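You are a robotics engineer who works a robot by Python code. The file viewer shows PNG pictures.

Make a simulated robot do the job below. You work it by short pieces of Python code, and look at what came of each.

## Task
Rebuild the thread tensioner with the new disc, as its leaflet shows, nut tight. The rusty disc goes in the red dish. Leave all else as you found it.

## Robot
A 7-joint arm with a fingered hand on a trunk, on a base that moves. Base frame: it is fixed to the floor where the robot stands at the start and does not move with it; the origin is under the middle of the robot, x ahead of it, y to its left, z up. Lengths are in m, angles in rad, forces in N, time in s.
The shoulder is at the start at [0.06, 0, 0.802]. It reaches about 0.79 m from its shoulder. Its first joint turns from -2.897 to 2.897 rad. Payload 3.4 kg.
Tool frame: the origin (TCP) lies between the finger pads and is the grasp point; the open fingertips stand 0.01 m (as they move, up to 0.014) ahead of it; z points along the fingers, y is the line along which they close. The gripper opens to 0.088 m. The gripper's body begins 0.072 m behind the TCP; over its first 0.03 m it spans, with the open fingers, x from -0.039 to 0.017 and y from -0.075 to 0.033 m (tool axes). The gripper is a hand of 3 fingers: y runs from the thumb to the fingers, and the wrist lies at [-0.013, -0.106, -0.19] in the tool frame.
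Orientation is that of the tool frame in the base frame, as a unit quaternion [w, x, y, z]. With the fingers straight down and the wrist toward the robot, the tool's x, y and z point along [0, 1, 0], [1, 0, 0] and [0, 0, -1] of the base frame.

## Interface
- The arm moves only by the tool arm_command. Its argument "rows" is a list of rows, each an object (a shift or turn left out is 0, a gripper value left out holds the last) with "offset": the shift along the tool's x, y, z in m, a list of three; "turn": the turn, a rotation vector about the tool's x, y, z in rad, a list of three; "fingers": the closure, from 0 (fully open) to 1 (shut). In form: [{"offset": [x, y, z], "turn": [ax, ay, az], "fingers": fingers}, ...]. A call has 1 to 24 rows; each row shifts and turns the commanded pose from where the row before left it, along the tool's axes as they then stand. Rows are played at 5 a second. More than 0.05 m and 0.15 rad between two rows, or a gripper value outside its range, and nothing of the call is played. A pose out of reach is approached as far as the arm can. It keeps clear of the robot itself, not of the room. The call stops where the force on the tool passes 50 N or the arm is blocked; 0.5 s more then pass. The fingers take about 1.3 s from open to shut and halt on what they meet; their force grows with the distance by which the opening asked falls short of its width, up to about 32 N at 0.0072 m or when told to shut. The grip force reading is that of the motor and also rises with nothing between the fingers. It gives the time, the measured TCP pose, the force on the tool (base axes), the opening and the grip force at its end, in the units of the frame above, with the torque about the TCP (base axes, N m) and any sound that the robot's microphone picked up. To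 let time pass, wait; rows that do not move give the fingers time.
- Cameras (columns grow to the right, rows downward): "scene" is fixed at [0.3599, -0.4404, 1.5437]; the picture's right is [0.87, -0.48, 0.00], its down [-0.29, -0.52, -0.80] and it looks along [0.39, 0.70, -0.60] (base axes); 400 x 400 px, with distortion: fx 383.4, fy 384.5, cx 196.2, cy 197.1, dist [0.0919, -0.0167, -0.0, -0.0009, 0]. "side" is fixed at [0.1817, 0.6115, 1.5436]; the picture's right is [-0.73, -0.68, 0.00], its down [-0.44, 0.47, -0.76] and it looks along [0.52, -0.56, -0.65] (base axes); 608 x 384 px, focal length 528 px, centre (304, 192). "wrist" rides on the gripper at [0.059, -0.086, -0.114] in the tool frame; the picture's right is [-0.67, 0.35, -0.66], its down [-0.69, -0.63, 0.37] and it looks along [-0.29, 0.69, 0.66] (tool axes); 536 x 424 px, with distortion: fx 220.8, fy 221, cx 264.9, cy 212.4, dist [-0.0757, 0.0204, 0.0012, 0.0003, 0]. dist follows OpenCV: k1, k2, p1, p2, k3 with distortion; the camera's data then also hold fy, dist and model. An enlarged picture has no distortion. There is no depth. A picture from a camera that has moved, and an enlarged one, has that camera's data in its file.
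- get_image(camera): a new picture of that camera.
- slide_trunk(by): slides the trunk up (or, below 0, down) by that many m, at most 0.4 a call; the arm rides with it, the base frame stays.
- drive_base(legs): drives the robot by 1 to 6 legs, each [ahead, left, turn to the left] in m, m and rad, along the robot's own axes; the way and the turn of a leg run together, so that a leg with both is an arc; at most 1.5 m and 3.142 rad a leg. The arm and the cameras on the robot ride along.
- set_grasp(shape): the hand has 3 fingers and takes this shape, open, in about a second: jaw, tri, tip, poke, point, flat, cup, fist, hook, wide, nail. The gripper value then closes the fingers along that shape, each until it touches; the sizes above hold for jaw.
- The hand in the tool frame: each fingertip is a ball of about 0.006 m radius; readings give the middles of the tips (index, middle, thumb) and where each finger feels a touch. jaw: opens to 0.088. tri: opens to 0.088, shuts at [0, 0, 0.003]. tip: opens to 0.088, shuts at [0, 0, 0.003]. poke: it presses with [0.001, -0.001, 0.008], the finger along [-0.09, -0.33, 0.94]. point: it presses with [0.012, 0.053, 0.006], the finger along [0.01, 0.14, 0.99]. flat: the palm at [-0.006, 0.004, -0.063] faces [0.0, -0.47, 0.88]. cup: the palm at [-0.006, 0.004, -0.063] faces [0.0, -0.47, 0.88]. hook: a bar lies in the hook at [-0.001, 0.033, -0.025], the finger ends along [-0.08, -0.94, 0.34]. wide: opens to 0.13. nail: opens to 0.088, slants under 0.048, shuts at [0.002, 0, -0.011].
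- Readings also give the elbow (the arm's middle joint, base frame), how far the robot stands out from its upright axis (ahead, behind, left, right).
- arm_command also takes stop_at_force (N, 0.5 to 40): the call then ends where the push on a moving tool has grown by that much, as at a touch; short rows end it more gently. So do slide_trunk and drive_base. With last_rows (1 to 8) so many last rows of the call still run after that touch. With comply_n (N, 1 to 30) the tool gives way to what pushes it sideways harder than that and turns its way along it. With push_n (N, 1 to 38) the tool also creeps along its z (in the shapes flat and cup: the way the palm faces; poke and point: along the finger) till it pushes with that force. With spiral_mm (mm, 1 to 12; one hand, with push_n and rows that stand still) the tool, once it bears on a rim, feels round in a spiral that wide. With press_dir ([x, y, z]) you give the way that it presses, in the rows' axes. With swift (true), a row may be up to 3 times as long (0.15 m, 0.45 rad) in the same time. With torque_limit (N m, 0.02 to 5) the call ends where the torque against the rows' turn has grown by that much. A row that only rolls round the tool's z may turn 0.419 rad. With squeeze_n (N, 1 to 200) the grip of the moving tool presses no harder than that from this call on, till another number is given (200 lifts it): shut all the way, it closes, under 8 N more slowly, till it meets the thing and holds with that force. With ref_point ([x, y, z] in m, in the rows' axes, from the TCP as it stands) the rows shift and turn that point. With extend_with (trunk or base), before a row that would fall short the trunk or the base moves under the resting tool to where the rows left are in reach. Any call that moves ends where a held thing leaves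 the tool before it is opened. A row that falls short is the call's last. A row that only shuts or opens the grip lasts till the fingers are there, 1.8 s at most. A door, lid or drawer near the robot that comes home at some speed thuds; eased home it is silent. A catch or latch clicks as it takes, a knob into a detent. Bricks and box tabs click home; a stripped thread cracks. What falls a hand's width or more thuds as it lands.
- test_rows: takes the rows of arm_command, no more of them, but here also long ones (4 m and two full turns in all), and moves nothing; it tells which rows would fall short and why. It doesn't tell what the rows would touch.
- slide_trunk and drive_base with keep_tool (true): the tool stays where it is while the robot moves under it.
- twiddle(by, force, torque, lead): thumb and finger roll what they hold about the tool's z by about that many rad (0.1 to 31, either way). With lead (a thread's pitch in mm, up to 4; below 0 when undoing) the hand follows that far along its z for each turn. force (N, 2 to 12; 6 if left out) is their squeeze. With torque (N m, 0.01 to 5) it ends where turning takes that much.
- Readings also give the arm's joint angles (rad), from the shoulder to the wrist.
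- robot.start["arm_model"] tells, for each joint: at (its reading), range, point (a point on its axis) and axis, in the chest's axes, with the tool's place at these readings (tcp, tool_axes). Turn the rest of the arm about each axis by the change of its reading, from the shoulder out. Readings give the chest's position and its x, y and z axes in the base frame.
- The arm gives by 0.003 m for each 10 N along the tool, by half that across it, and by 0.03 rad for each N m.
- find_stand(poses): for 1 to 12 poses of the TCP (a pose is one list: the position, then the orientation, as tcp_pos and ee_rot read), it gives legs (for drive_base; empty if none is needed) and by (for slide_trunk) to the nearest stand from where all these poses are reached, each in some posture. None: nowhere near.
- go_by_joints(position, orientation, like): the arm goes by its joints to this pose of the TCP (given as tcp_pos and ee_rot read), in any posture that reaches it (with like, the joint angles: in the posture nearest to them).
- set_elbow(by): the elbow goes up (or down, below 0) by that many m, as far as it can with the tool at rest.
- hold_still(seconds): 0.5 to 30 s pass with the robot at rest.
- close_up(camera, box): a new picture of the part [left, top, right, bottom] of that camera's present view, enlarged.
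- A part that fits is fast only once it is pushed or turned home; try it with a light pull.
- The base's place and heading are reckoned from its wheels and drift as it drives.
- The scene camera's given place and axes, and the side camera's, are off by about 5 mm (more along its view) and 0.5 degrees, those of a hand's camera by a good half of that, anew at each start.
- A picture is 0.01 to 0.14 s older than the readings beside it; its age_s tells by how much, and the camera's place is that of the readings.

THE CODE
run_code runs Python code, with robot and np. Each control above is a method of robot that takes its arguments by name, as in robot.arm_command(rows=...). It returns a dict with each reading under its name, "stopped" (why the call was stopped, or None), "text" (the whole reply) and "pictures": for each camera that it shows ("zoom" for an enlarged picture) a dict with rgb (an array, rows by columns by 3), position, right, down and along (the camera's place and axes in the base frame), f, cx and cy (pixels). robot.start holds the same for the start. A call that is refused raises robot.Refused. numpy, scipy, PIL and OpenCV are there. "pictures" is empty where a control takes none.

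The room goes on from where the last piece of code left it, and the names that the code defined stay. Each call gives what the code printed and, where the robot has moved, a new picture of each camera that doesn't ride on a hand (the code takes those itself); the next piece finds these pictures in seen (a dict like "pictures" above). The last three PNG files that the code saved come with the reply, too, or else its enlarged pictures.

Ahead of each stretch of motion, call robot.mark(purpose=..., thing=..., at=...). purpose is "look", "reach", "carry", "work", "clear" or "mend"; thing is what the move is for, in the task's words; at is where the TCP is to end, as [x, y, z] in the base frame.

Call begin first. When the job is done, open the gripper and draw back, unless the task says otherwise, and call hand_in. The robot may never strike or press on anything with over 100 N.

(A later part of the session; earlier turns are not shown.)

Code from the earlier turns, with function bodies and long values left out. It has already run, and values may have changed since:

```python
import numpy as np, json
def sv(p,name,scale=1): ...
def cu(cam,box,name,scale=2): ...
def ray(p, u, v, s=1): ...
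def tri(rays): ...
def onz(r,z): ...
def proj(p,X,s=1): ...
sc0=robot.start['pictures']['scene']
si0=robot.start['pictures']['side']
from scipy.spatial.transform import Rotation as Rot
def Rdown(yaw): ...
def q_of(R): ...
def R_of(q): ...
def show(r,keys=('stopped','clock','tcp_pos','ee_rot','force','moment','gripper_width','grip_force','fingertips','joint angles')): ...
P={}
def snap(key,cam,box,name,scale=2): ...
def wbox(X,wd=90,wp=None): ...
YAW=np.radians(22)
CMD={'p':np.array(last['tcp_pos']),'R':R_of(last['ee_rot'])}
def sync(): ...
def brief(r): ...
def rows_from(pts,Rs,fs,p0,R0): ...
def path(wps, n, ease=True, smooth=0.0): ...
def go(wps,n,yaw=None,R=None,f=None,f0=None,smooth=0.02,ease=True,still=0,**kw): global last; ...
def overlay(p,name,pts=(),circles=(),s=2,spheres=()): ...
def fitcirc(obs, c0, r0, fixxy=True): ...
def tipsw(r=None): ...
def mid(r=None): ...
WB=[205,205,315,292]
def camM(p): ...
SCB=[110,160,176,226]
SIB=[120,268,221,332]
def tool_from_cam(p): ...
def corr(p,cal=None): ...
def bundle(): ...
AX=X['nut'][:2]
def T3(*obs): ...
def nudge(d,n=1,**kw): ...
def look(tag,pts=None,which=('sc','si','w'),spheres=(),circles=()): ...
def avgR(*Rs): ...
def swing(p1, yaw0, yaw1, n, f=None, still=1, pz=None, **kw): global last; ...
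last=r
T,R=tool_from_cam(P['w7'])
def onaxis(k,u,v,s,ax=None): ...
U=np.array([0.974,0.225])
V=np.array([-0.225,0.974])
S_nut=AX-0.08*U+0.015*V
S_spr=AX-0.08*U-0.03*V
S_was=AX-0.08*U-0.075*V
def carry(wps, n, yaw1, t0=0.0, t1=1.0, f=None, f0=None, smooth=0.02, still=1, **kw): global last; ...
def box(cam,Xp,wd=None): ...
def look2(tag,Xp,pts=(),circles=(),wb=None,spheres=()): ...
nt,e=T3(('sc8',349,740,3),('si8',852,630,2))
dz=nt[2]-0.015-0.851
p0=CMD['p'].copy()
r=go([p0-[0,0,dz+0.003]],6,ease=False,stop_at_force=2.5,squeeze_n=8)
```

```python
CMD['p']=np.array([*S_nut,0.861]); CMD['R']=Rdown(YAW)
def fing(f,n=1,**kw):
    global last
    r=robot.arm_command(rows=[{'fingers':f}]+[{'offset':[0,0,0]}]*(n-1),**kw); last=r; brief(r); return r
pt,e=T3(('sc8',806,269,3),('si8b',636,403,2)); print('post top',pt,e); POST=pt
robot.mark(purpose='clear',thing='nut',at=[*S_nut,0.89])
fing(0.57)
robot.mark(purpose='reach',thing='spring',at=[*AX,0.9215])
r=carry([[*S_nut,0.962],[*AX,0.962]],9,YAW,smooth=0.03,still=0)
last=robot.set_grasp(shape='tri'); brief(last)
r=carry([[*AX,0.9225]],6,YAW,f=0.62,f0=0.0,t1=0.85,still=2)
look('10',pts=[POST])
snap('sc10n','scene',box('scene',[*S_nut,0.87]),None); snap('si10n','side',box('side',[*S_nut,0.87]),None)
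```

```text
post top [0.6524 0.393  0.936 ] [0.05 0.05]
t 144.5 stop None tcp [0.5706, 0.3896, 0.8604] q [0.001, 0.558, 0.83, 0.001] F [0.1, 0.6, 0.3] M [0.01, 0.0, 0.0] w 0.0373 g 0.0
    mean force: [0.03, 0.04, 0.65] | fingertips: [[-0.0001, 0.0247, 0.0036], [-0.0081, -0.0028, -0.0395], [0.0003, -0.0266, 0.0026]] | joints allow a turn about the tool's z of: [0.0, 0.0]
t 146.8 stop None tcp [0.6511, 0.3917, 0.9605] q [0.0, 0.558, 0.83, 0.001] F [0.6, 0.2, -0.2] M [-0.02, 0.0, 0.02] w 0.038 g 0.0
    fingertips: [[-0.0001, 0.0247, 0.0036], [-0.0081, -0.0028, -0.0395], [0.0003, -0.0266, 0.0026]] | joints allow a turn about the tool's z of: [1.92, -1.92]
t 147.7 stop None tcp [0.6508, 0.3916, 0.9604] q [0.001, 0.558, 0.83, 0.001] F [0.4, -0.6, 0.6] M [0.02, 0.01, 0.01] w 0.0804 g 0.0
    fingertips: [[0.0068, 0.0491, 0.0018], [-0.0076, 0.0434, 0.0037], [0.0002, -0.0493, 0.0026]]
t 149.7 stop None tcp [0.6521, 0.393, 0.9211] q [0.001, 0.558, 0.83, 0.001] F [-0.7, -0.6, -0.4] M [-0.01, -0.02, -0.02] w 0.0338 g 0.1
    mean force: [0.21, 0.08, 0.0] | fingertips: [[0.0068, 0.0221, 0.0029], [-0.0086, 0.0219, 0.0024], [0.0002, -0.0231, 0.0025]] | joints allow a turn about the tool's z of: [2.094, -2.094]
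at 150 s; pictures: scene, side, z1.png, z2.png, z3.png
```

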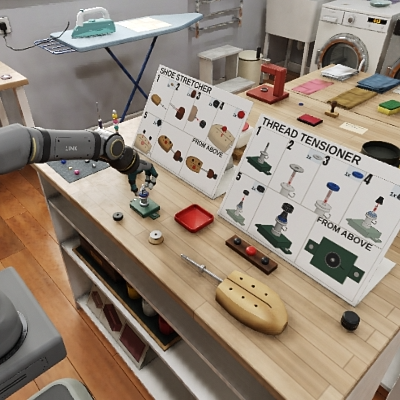

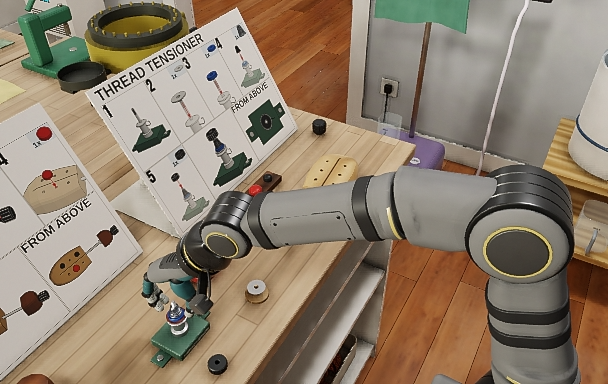

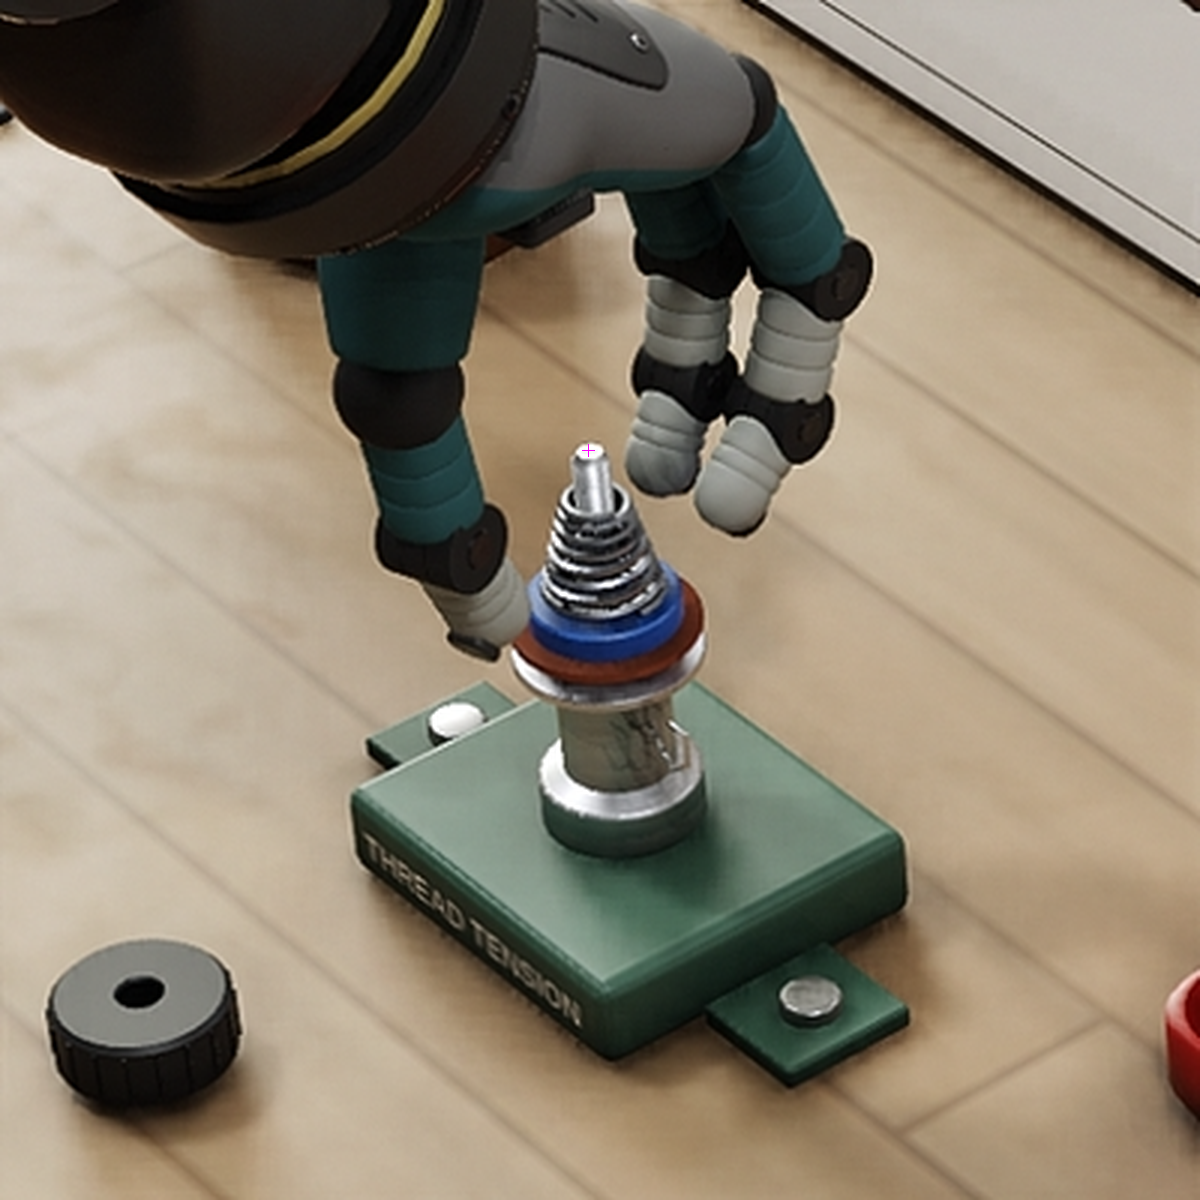

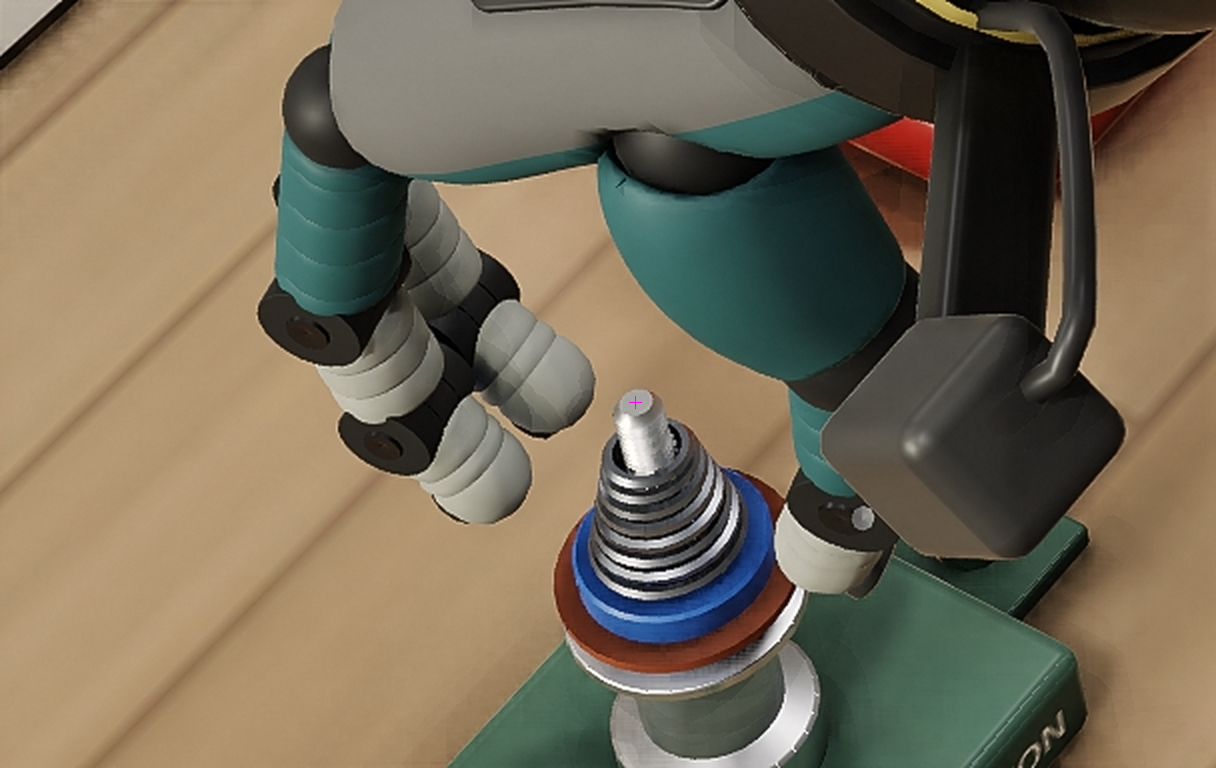

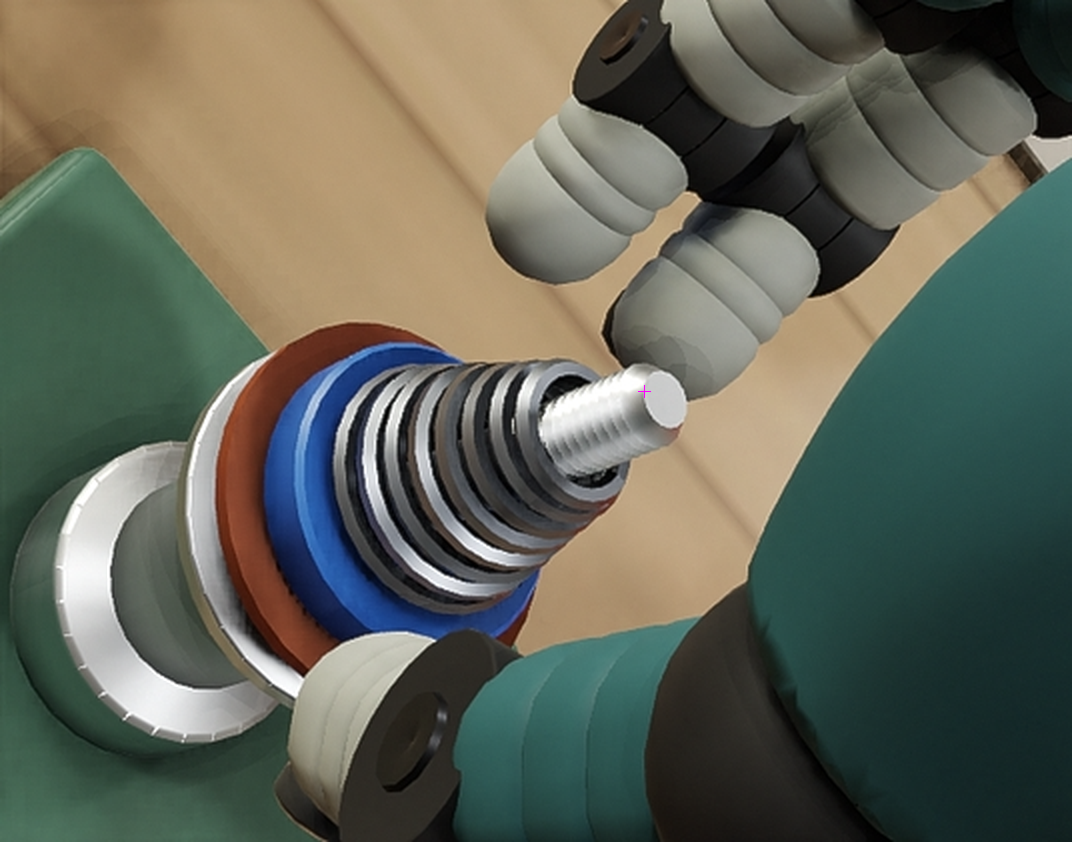

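```python
def tipcheck(tag,i,m,t):
    out=[]
    for nm,o in (('index',i),('middle',m),('thumb',t)):
        if o is None: out.append(None); continue
        q,e=T3(('sc'+tag,o[0],o[1],3),('si'+tag,o[2],o[3],2)); out.append(q)
        print(nm,q,e,'rel axis (tool x,y) mm',np.round(1000*(CMD['R'].T@(q-np.r_[AX,q[2]]))[:2],1))
    Ts=[q-CMD['R']@np.array(f) for q,f in zip(out,last['fingertips']) if q is not None]
    Tt=np.mean(Ts,axis=0); print('true tcp',Tt,'cmd',CMD['p'],'diff',np.round(1000*(Tt-CMD['p']),1)); return Tt
Tt=tipcheck('10',(662,459,484,476),(731,496,548,382),(494,607,826,546))
print(onaxis('w10',664,401,2), tool_from_cam(P['w10'])[0])
print('spring top r',fitcirc([('si8b',601,465,2),('si8b',694,440,2),('sc10',559,503,3),('sc10',630,500,3),('si8b',640,490,2)],np.r_[AX,0.926],0.005))
print('spring bot r',fitcirc([('si8b',587,550,2),('si8b',748,525,2),('sc10',539,590,3),('sc10',672,585,3),('si8b',655,600,2),('sc10',600,620,3)],np.r_[AX,0.91],0.009))
```

```text
index [0.669  0.4067 0.9202] [0.05 0.05] rel axis (tool x,y) mm [ 6.5 20.4]
middle [0.6748 0.3929 0.9201] [0.33 0.33] rel axis (tool x,y) mm [-8.5 20.7]
thumb [0.6314 0.384  0.9193] [0.56 0.56] rel axis (tool x,y) mm [ -0.4 -23. ]
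true tcp [0.6517 0.3924 0.9225] cmd [0.6525 0.393  0.9225] diff [-0.8 -0.6 -0. ]
[0.6523 0.3919 0.9374] [0.6536 0.3913 0.9219]
spring top r (array([0.9263, 0.0055]), array([ 0.16,  0.06, -0.14, -0.08, -0.01]))
spring bot r (array([0.9111, 0.01  ]), array([-0.18, -0.32, -0.28,  0.79,  0.28, -0.28]))
at 150 s; pictures: none, as the robot has not moved
```

```python
CMD['p']=Tt.copy()
robot.mark(purpose='reach',thing='spring',at=[*AX,0.9213])
r=go([[AX[0]+0.0001,AX[1]+0.0006,0.9213]],1,f=0.7,squeeze_n=4)
r=fing(1.0,2,squeeze_n=4)
look('11',pts=[POST])
```

```text
t 150.5 stop None tcp [0.6515, 0.3937, 0.9214] q [0.001, 0.558, 0.83, 0.001] F [0.1, 0.9, -0.8] M [0.01, -0.01, 0.03] w 0.0278 g 0.1
    fingertips: [[0.0073, 0.0196, 0.0041], [-0.008, 0.0184, 0.0024], [0.0003, -0.0191, 0.0017]] | joints allow a turn about the tool's z of: [2.094, -2.094]
t 152.8 stop None tcp [0.6514, 0.3938, 0.9217] q [0.002, 0.558, 0.83, 0.002] F [0.6, 0.1, 3.1] M [-0.05, -0.02, 0.02] w 0.0068 g 2.5
    mean force: [0.07, -0.31, 0.8] | fingertips: [[0.0071, 0.0109, 0.0026], [-0.0064, 0.0112, 0.0043], [-0.0002, -0.0106, 0.0028]] | touch: [[0.0034, 0.0081, 0.0042], [-0.004, 0.0091, 0.0088], [0.0019, -0.0073, 0.0036]] | joints allow a turn about the tool's z of: [2.094, -2.094]
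at 153 s; pictures: scene, side, z1.png, z2.png, z3.png
```

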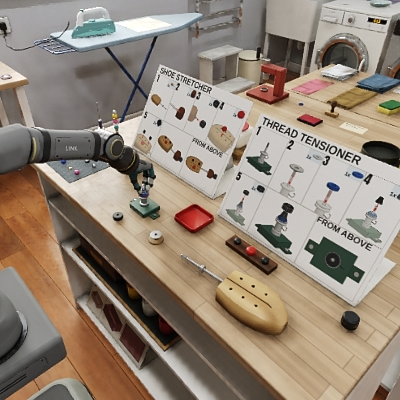

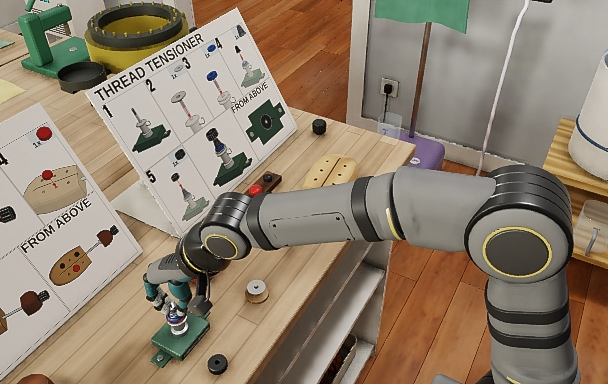

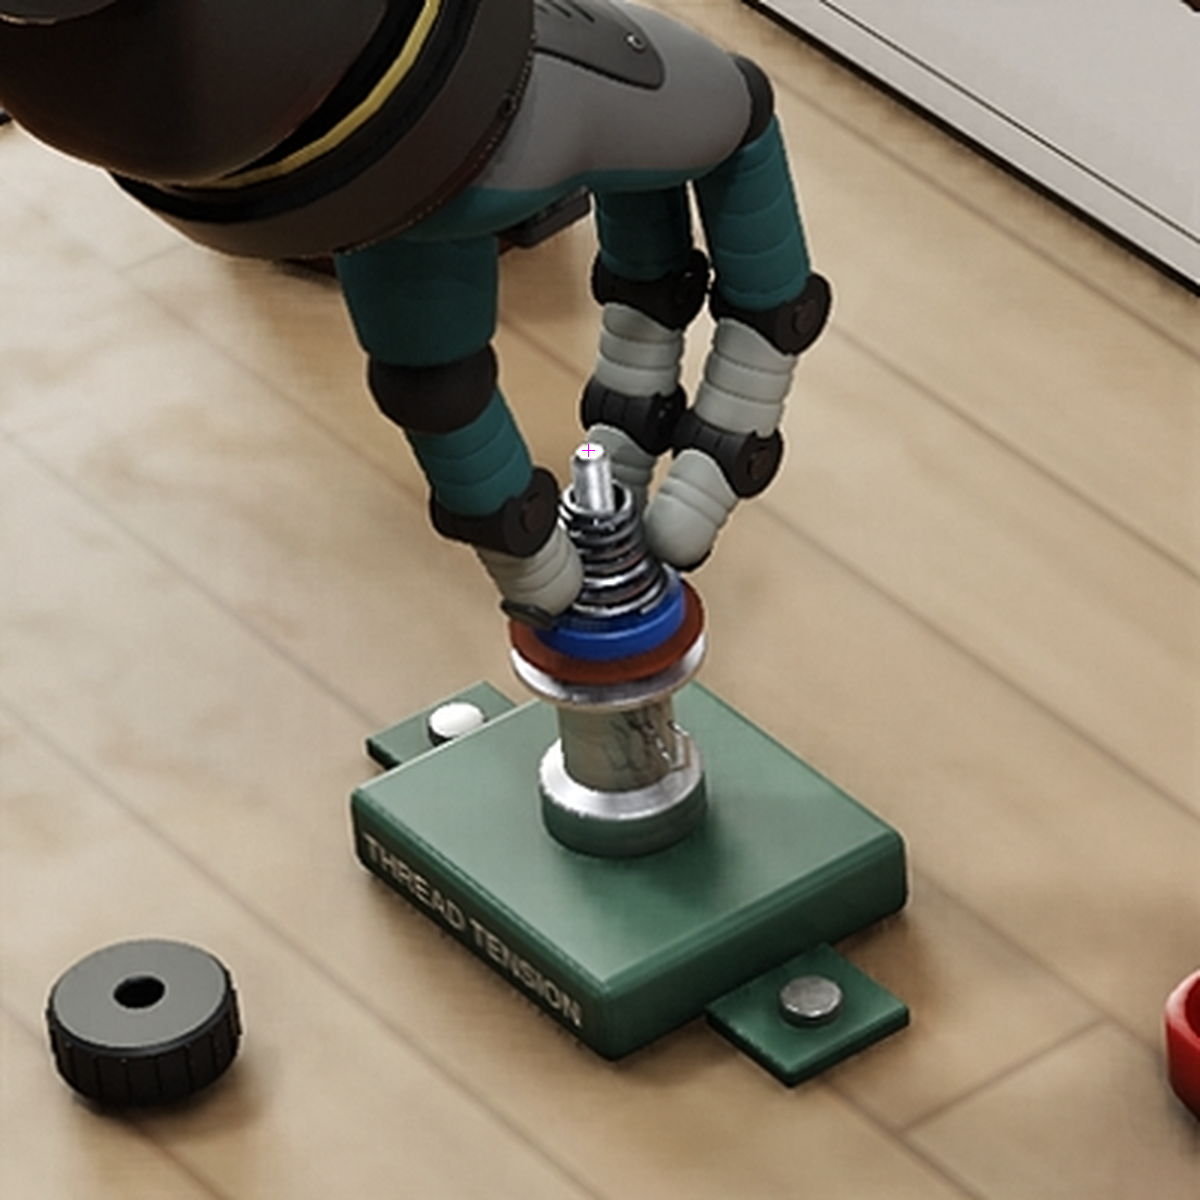

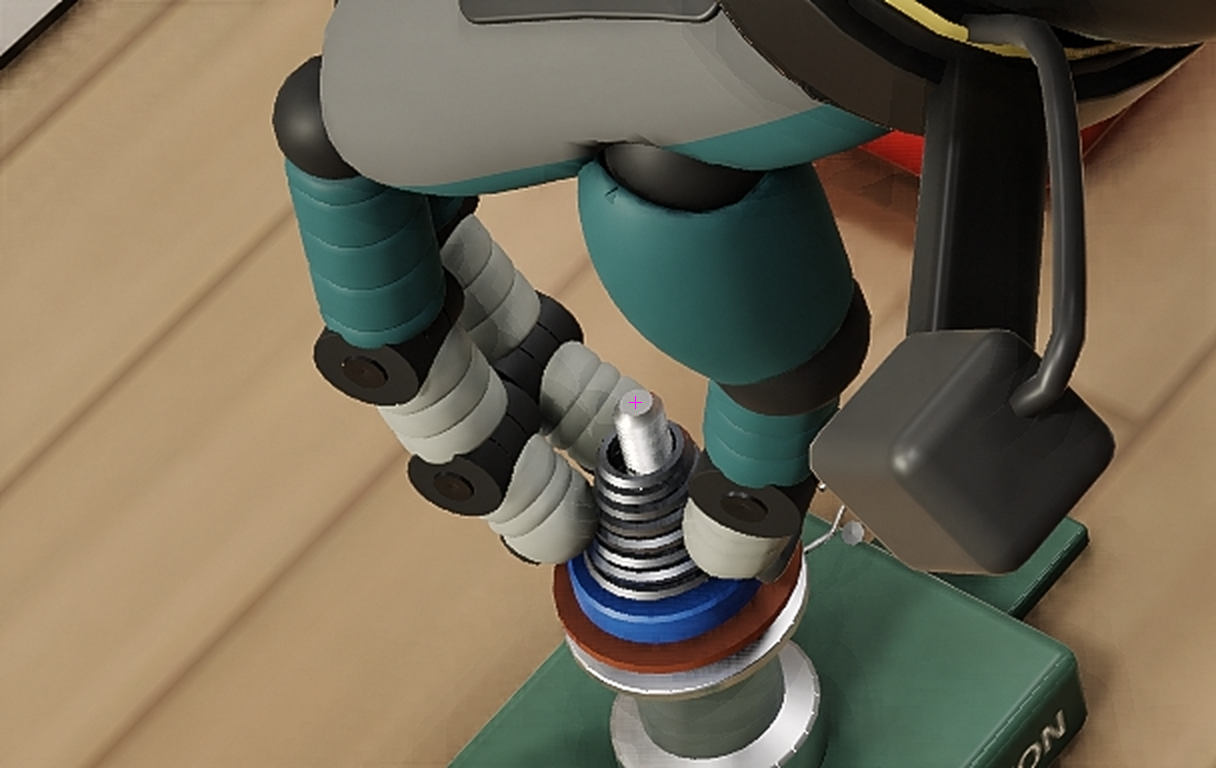

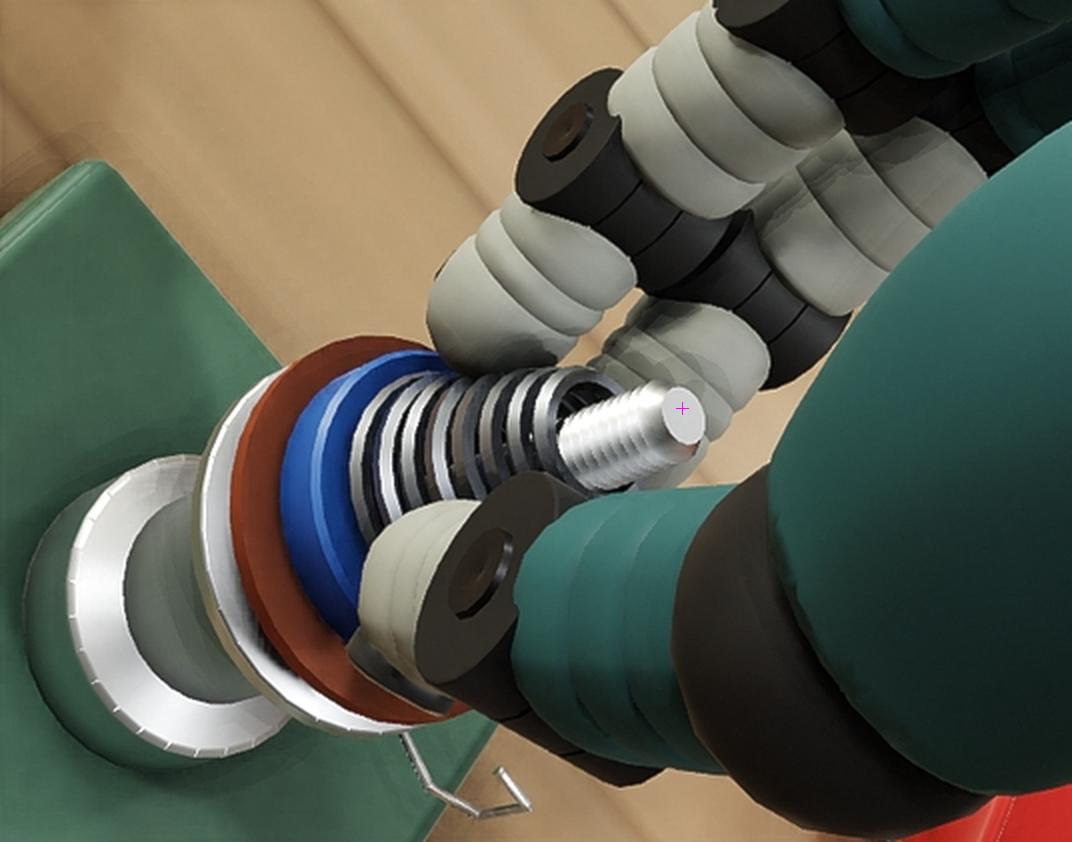

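```python
robot.mark(purpose='carry',thing='spring (set aside on the table)',at=[*S_spr,0.864])
p0=CMD['p'].copy()
r=go([p0+[0,0,0.034]],7,ease=True)
ok='touch' in r['text'] and not r['stopped']
snap('sc12','scene',SCB,'z1.png',3); snap('si12','side',SIB,'z2.png'); snap('w12','wrist',WB,'z3.png')
```

```text
t 154.5 stop None tcp [0.6524, 0.3943, 0.9529] q [0.001, 0.558, 0.83, 0.001] F [-0.5, 0.2, -0.7] M [0.02, -0.01, 0.0] w 0.0081 g 3.4
    fingertips: [[0.0071, 0.0109, 0.0026], [-0.0073, 0.01, 0.0043], [0.0011, -0.0113, 0.0028]] | touch: [[0.0041, 0.0076, 0.0048], [-0.0027, 0.0083, 0.0064], [0.0001, -0.0062, 0.0042]] | joints allow a turn about the tool's z of: [2.094, -1.92]
at 154 s; pictures: scene, side, z1.png, z2.png, z3.png
```

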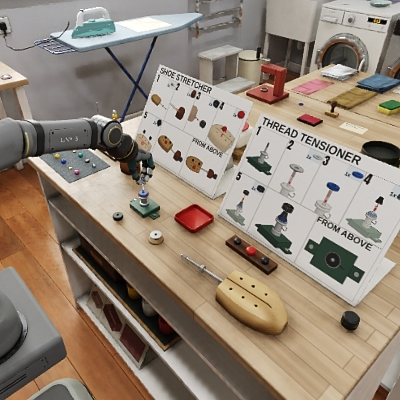

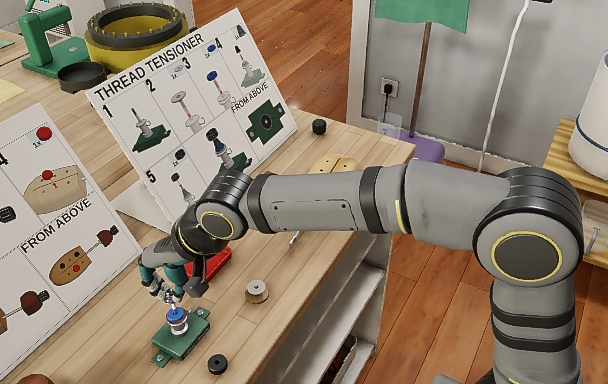

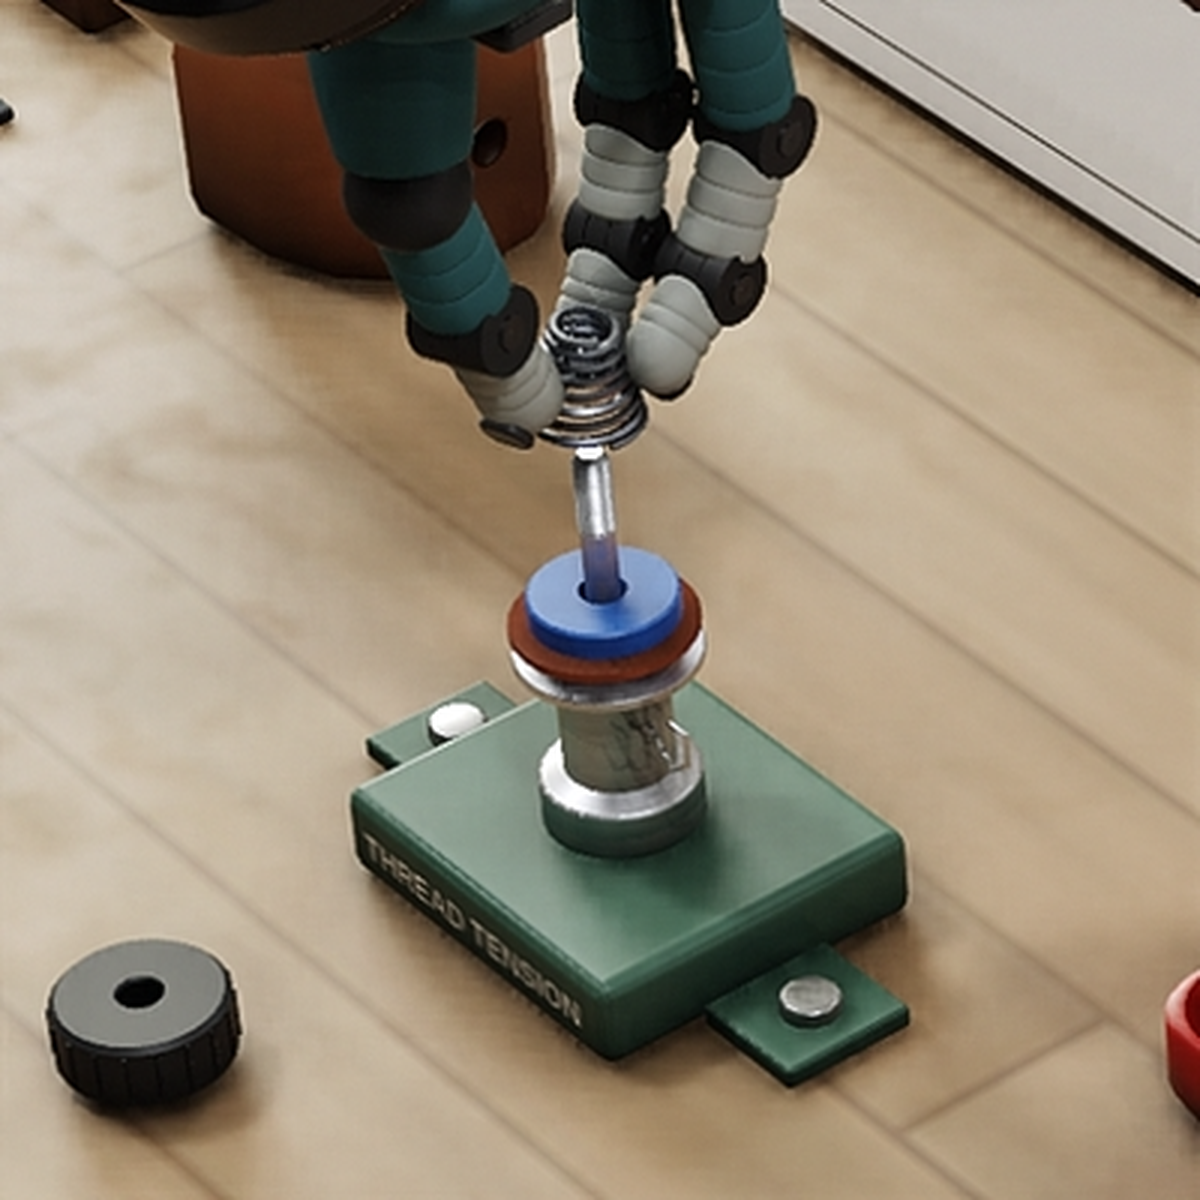

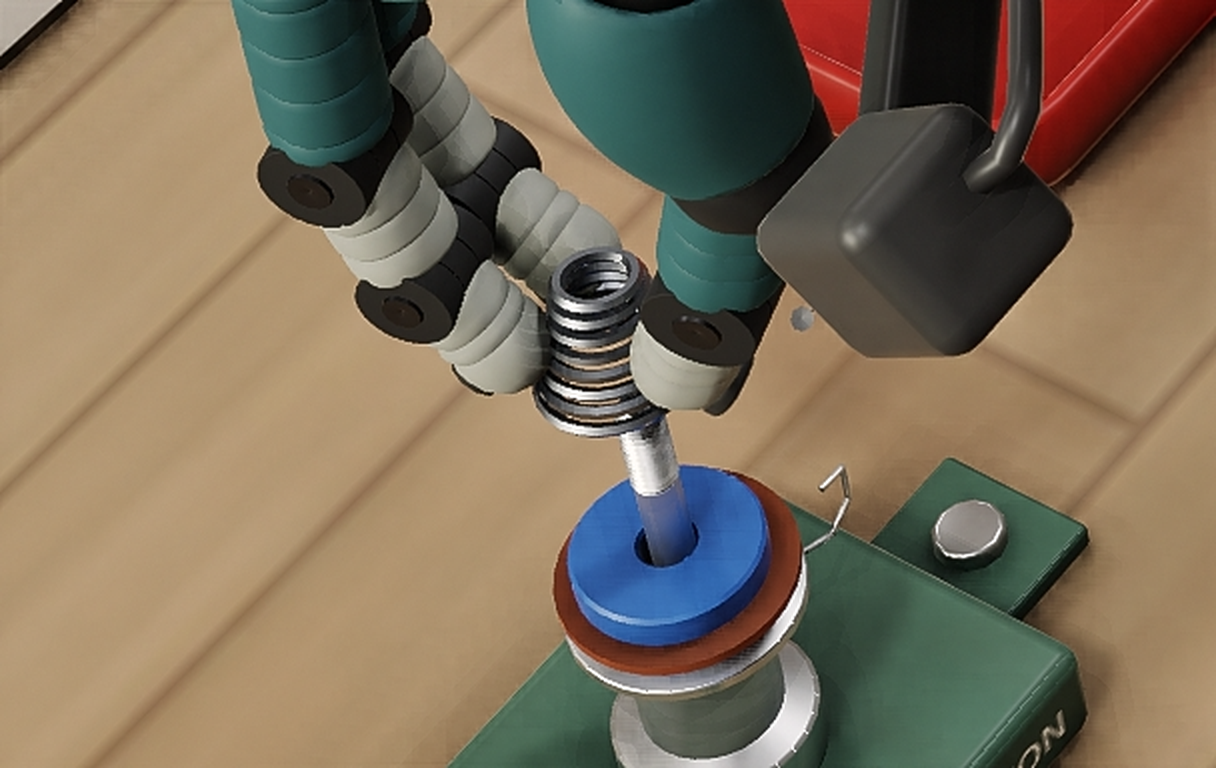

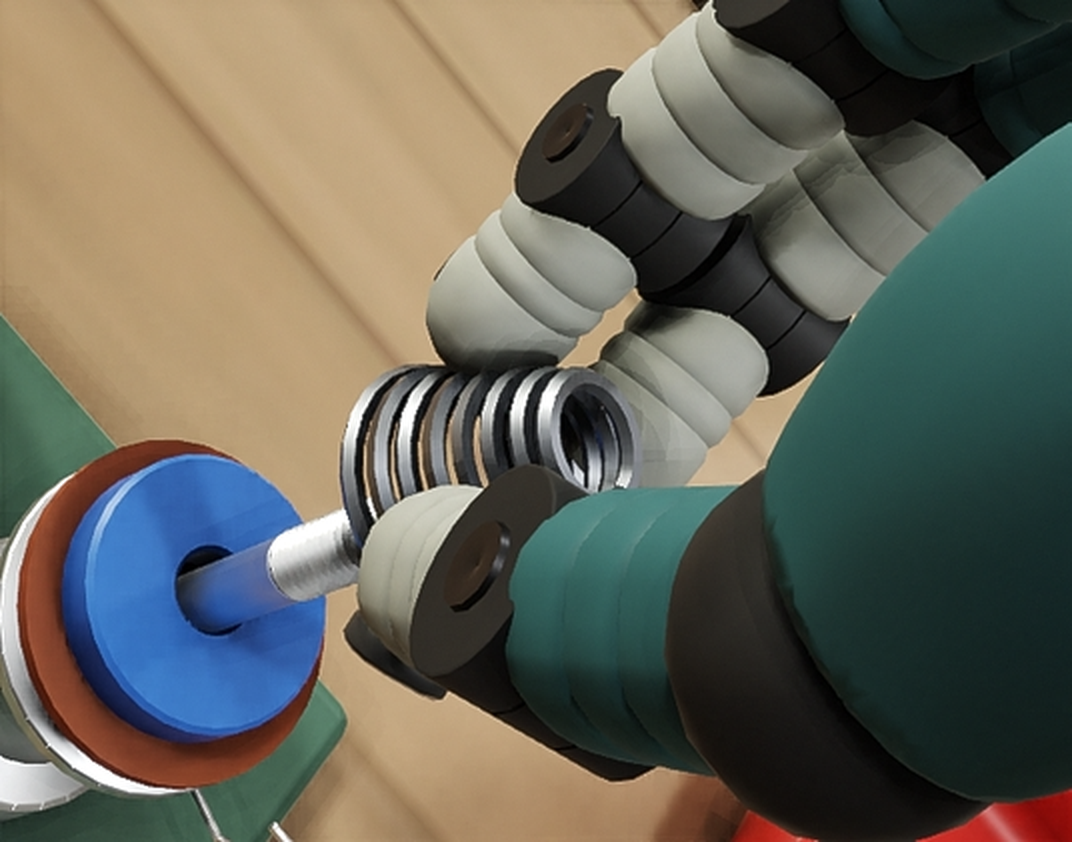

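```python
r=carry([[*(AX+0.3*(S_spr-AX)),0.962],[*S_spr,0.955],[*S_spr,0.870]],12,YAW,smooth=0.03,still=0)
def touchdown(depth,n,F=1.5,**kw):
    p0,R0=CMD['p'].copy(),CMD['R'].copy()
    r=go([p0-[0,0,depth]],n,ease=False,stop_at_force=F,**kw)
    if r['stopped']: CMD['p']=np.r_[p0[:2],r['tcp_pos'][2]]; CMD['R']=R0
    return r
r=touchdown(0.009,5,1.8)
look2('13',[*S_spr,0.865],pts=[[*S_spr,0.851]])
```

```text
t 157.3 stop None tcp [0.5812, 0.3452, 0.8686] q [0.001, 0.558, 0.83, 0.001] F [0.1, -0.8, -1.0] M [0.0, 0.01, 0.0] w 0.0061 g 2.9
    fingertips: [[0.007, 0.0107, 0.0045], [-0.0071, 0.0105, 0.0032], [0.0011, -0.0113, 0.0028]] | touch: [[0.0036, 0.0085, 0.0048], [-0.0043, 0.0066, 0.0052], [0.0012, -0.0053, 0.0045]] | joints allow a turn about the tool's z of: [0.0, 0.0]
t 158.8 stop stopped in row 5: the force on the tool changed by as much as was asked; the commanded pose now lies on the row's line, as far along as the tool got tcp [0.5822, 0.3453, 0.8645] q [0.001, 0.558, 0.83, 0.001] F [-0.6, -0.2, 1.2] M [0.0, 0.01, 0.02] w 0.0063 g 3.3
    fingertips: [[0.0065, 0.0099, 0.004], [-0.0071, 0.0105, 0.0032], [0.0011, -0.0113, 0.0028]] | touch: [[0.004, 0.0082, 0.0056], [-0.0042, 0.0079, 0.0073], [0.0023, -0.0061, 0.0038]] | joints allow a turn about the tool's z of: [0.0, 0.0] | stopped in row 5: the force on the tool changed by as much as was asked; the commanded pose now lies on the row's line, as far along as the tool got
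at 159 s; pictures: scene, side, z1.png, z2.png, z3.png
```

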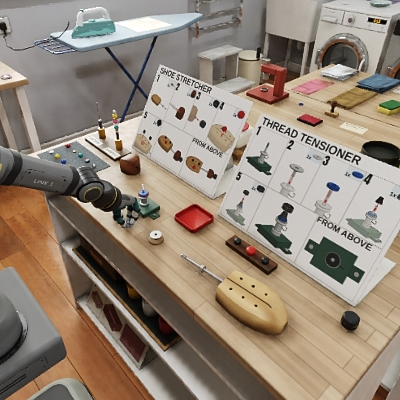

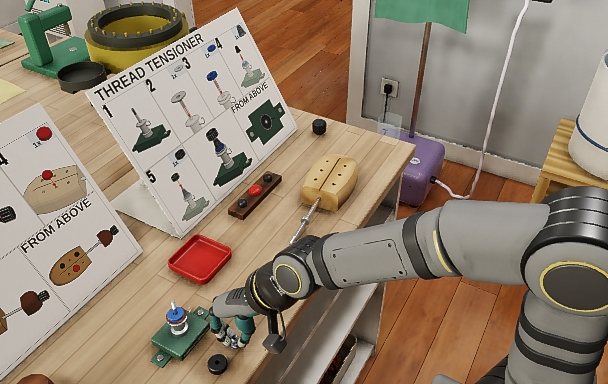

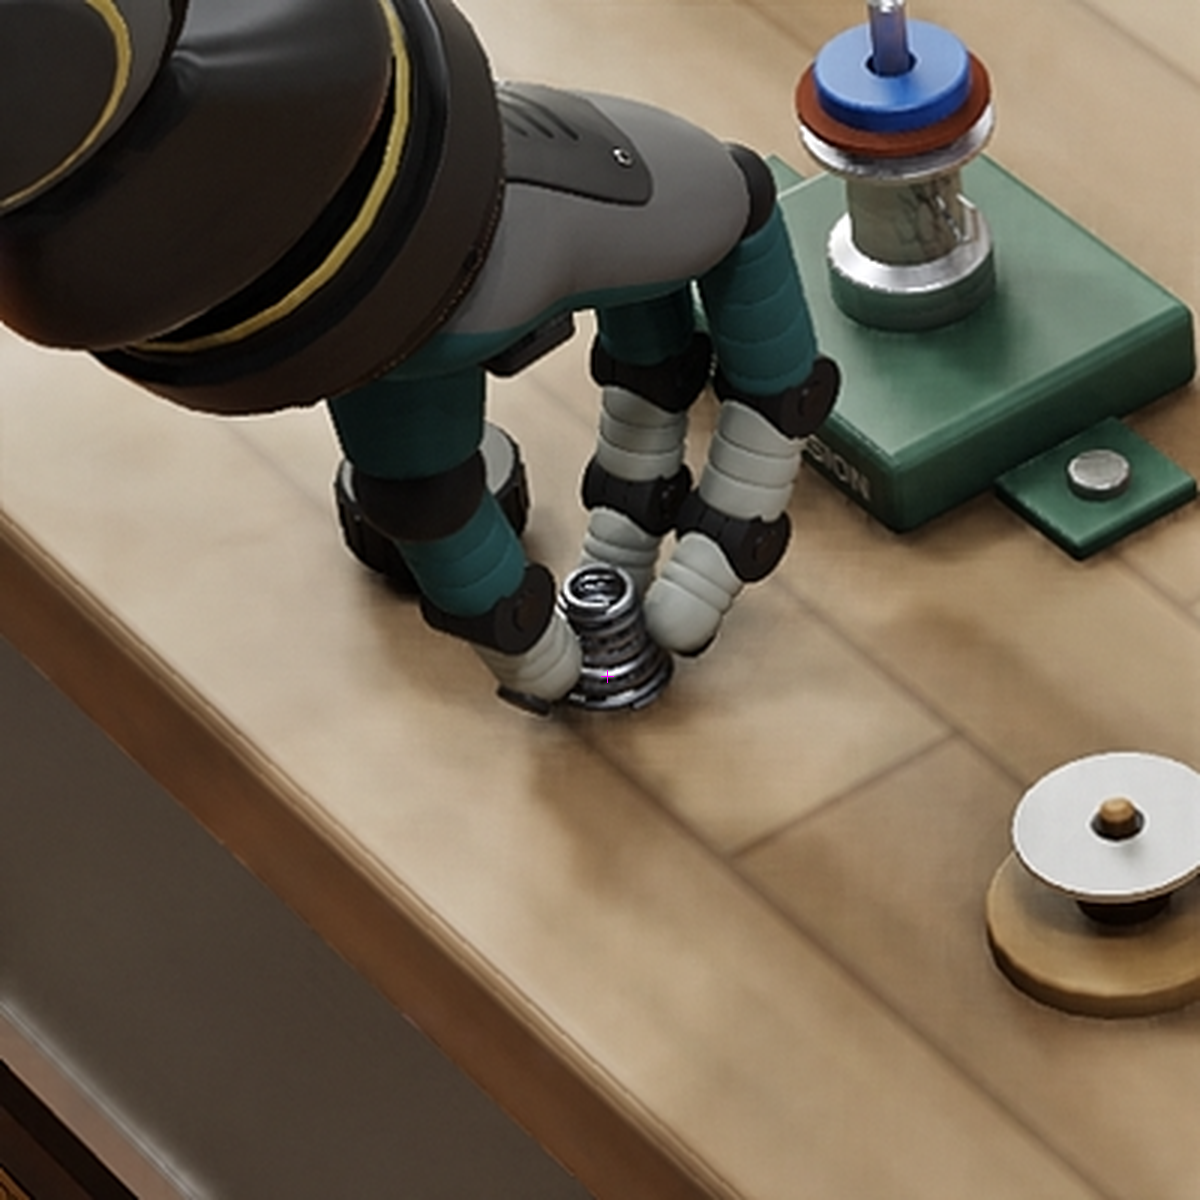

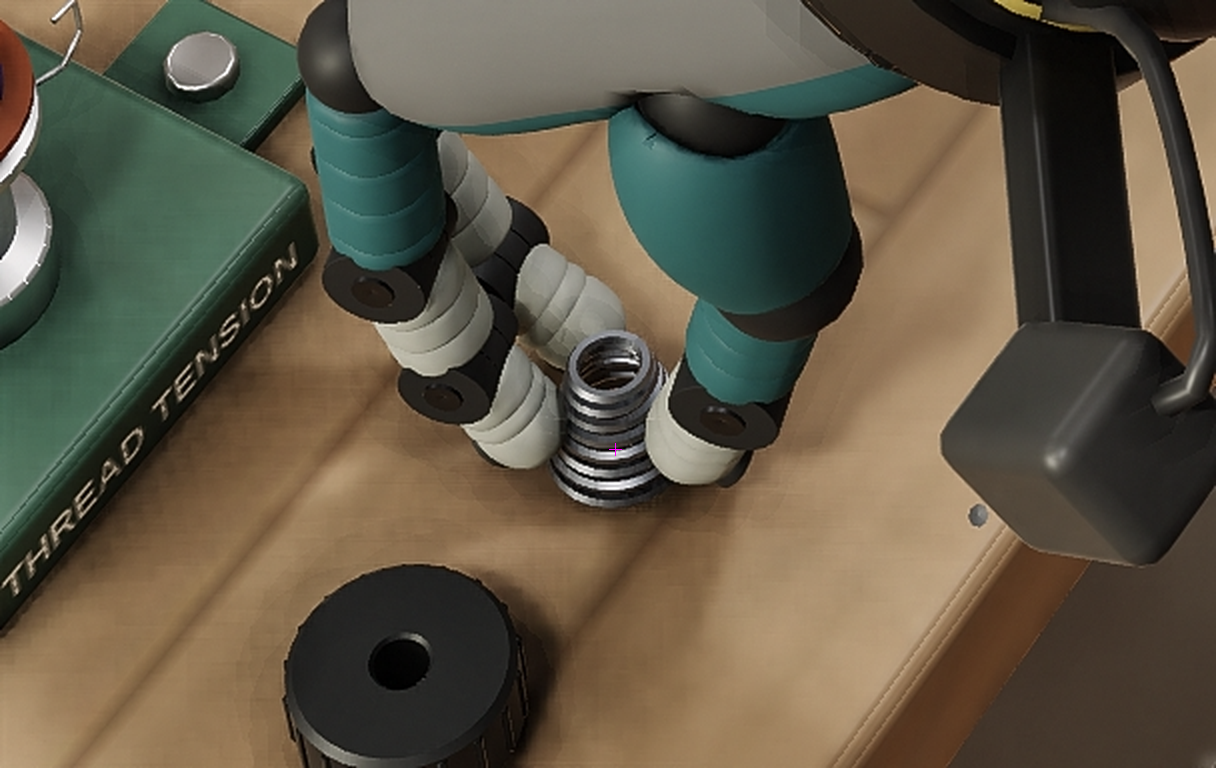

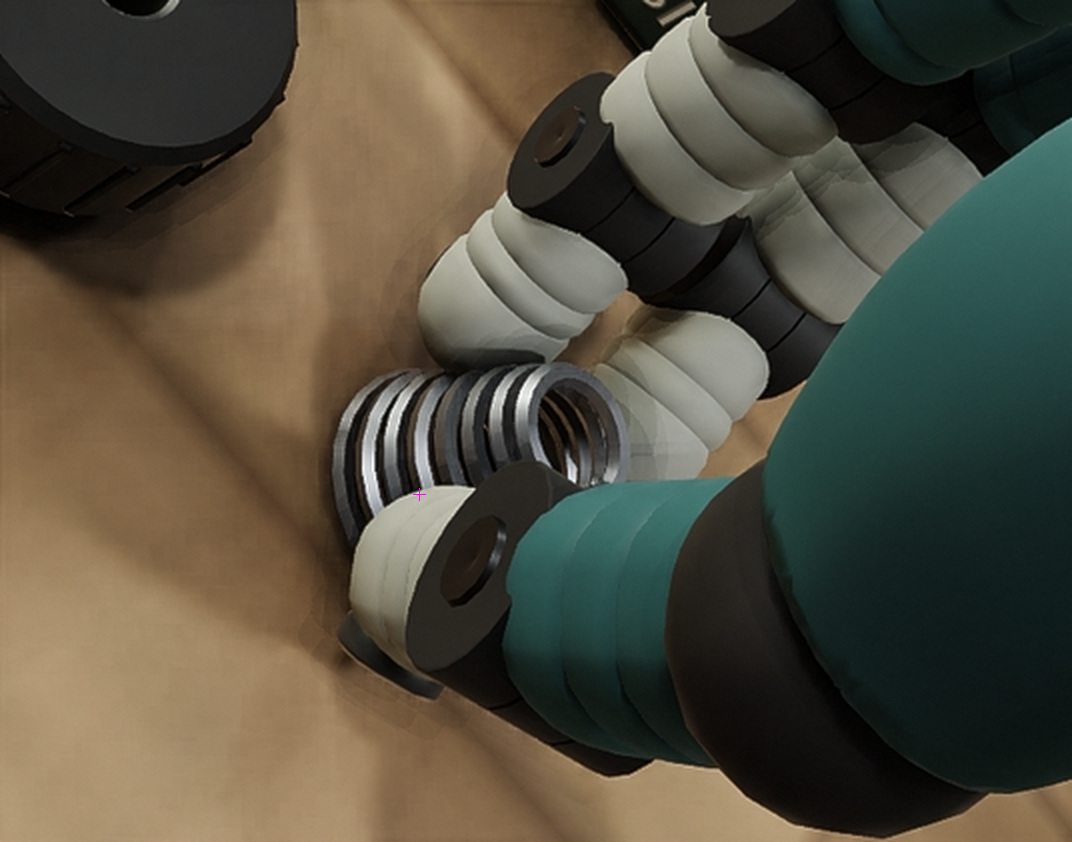

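```python
CMD['p'][2]=0.8638
robot.mark(purpose='clear',thing='spring',at=[*S_spr,0.89])
fing(0.66)
robot.mark(purpose='reach',thing='blue washer',at=[*AX,0.9122])
A1=AX+np.array([0.0001,0.0004])
r=carry([[*S_spr,0.960],[*A1,0.960],[*A1,0.9122]],15,YAW,f=0.6,f0=0.66,t0=0.2,t1=0.6,smooth=0.022,still=2)
look('14',pts=[POST])
snap('sc14s','scene',box('scene',[*S_spr,0.87]),None); snap('si14s','side',box('side',[*S_spr,0.87]),None)
```

```text
t 160.2 stop None tcp [0.5817, 0.3457, 0.8643] q [0.001, 0.558, 0.83, 0.001] F [0.3, 0.2, 1.2] M [0.02, 0.0, -0.04] w 0.0304 g 0.1
    mean force: [0.08, 0.05, 0.21] | fingertips: [[0.0082, 0.0201, 0.0031], [-0.0065, 0.0206, 0.0028], [0.0005, -0.0215, 0.0025]] | joints allow a turn about the tool's z of: [0.0, 0.0]
t 163.8 stop None tcp [0.6529, 0.3943, 0.9134] q [0.001, 0.558, 0.83, 0.001] F [-0.3, -0.4, -0.1] M [0.04, 0.01, -0.01] w 0.0351 g 0.0
    mean force: [0.04, 0.17, -0.41] | fingertips: [[0.008, 0.0231, 0.0027], [-0.0078, 0.0234, 0.0042], [-0.0007, -0.0237, 0.0025]] | joints allow a turn about the tool's z of: [2.269, -2.094]
at 164 s; pictures: scene, side, z1.png, z2.png, z3.png
```

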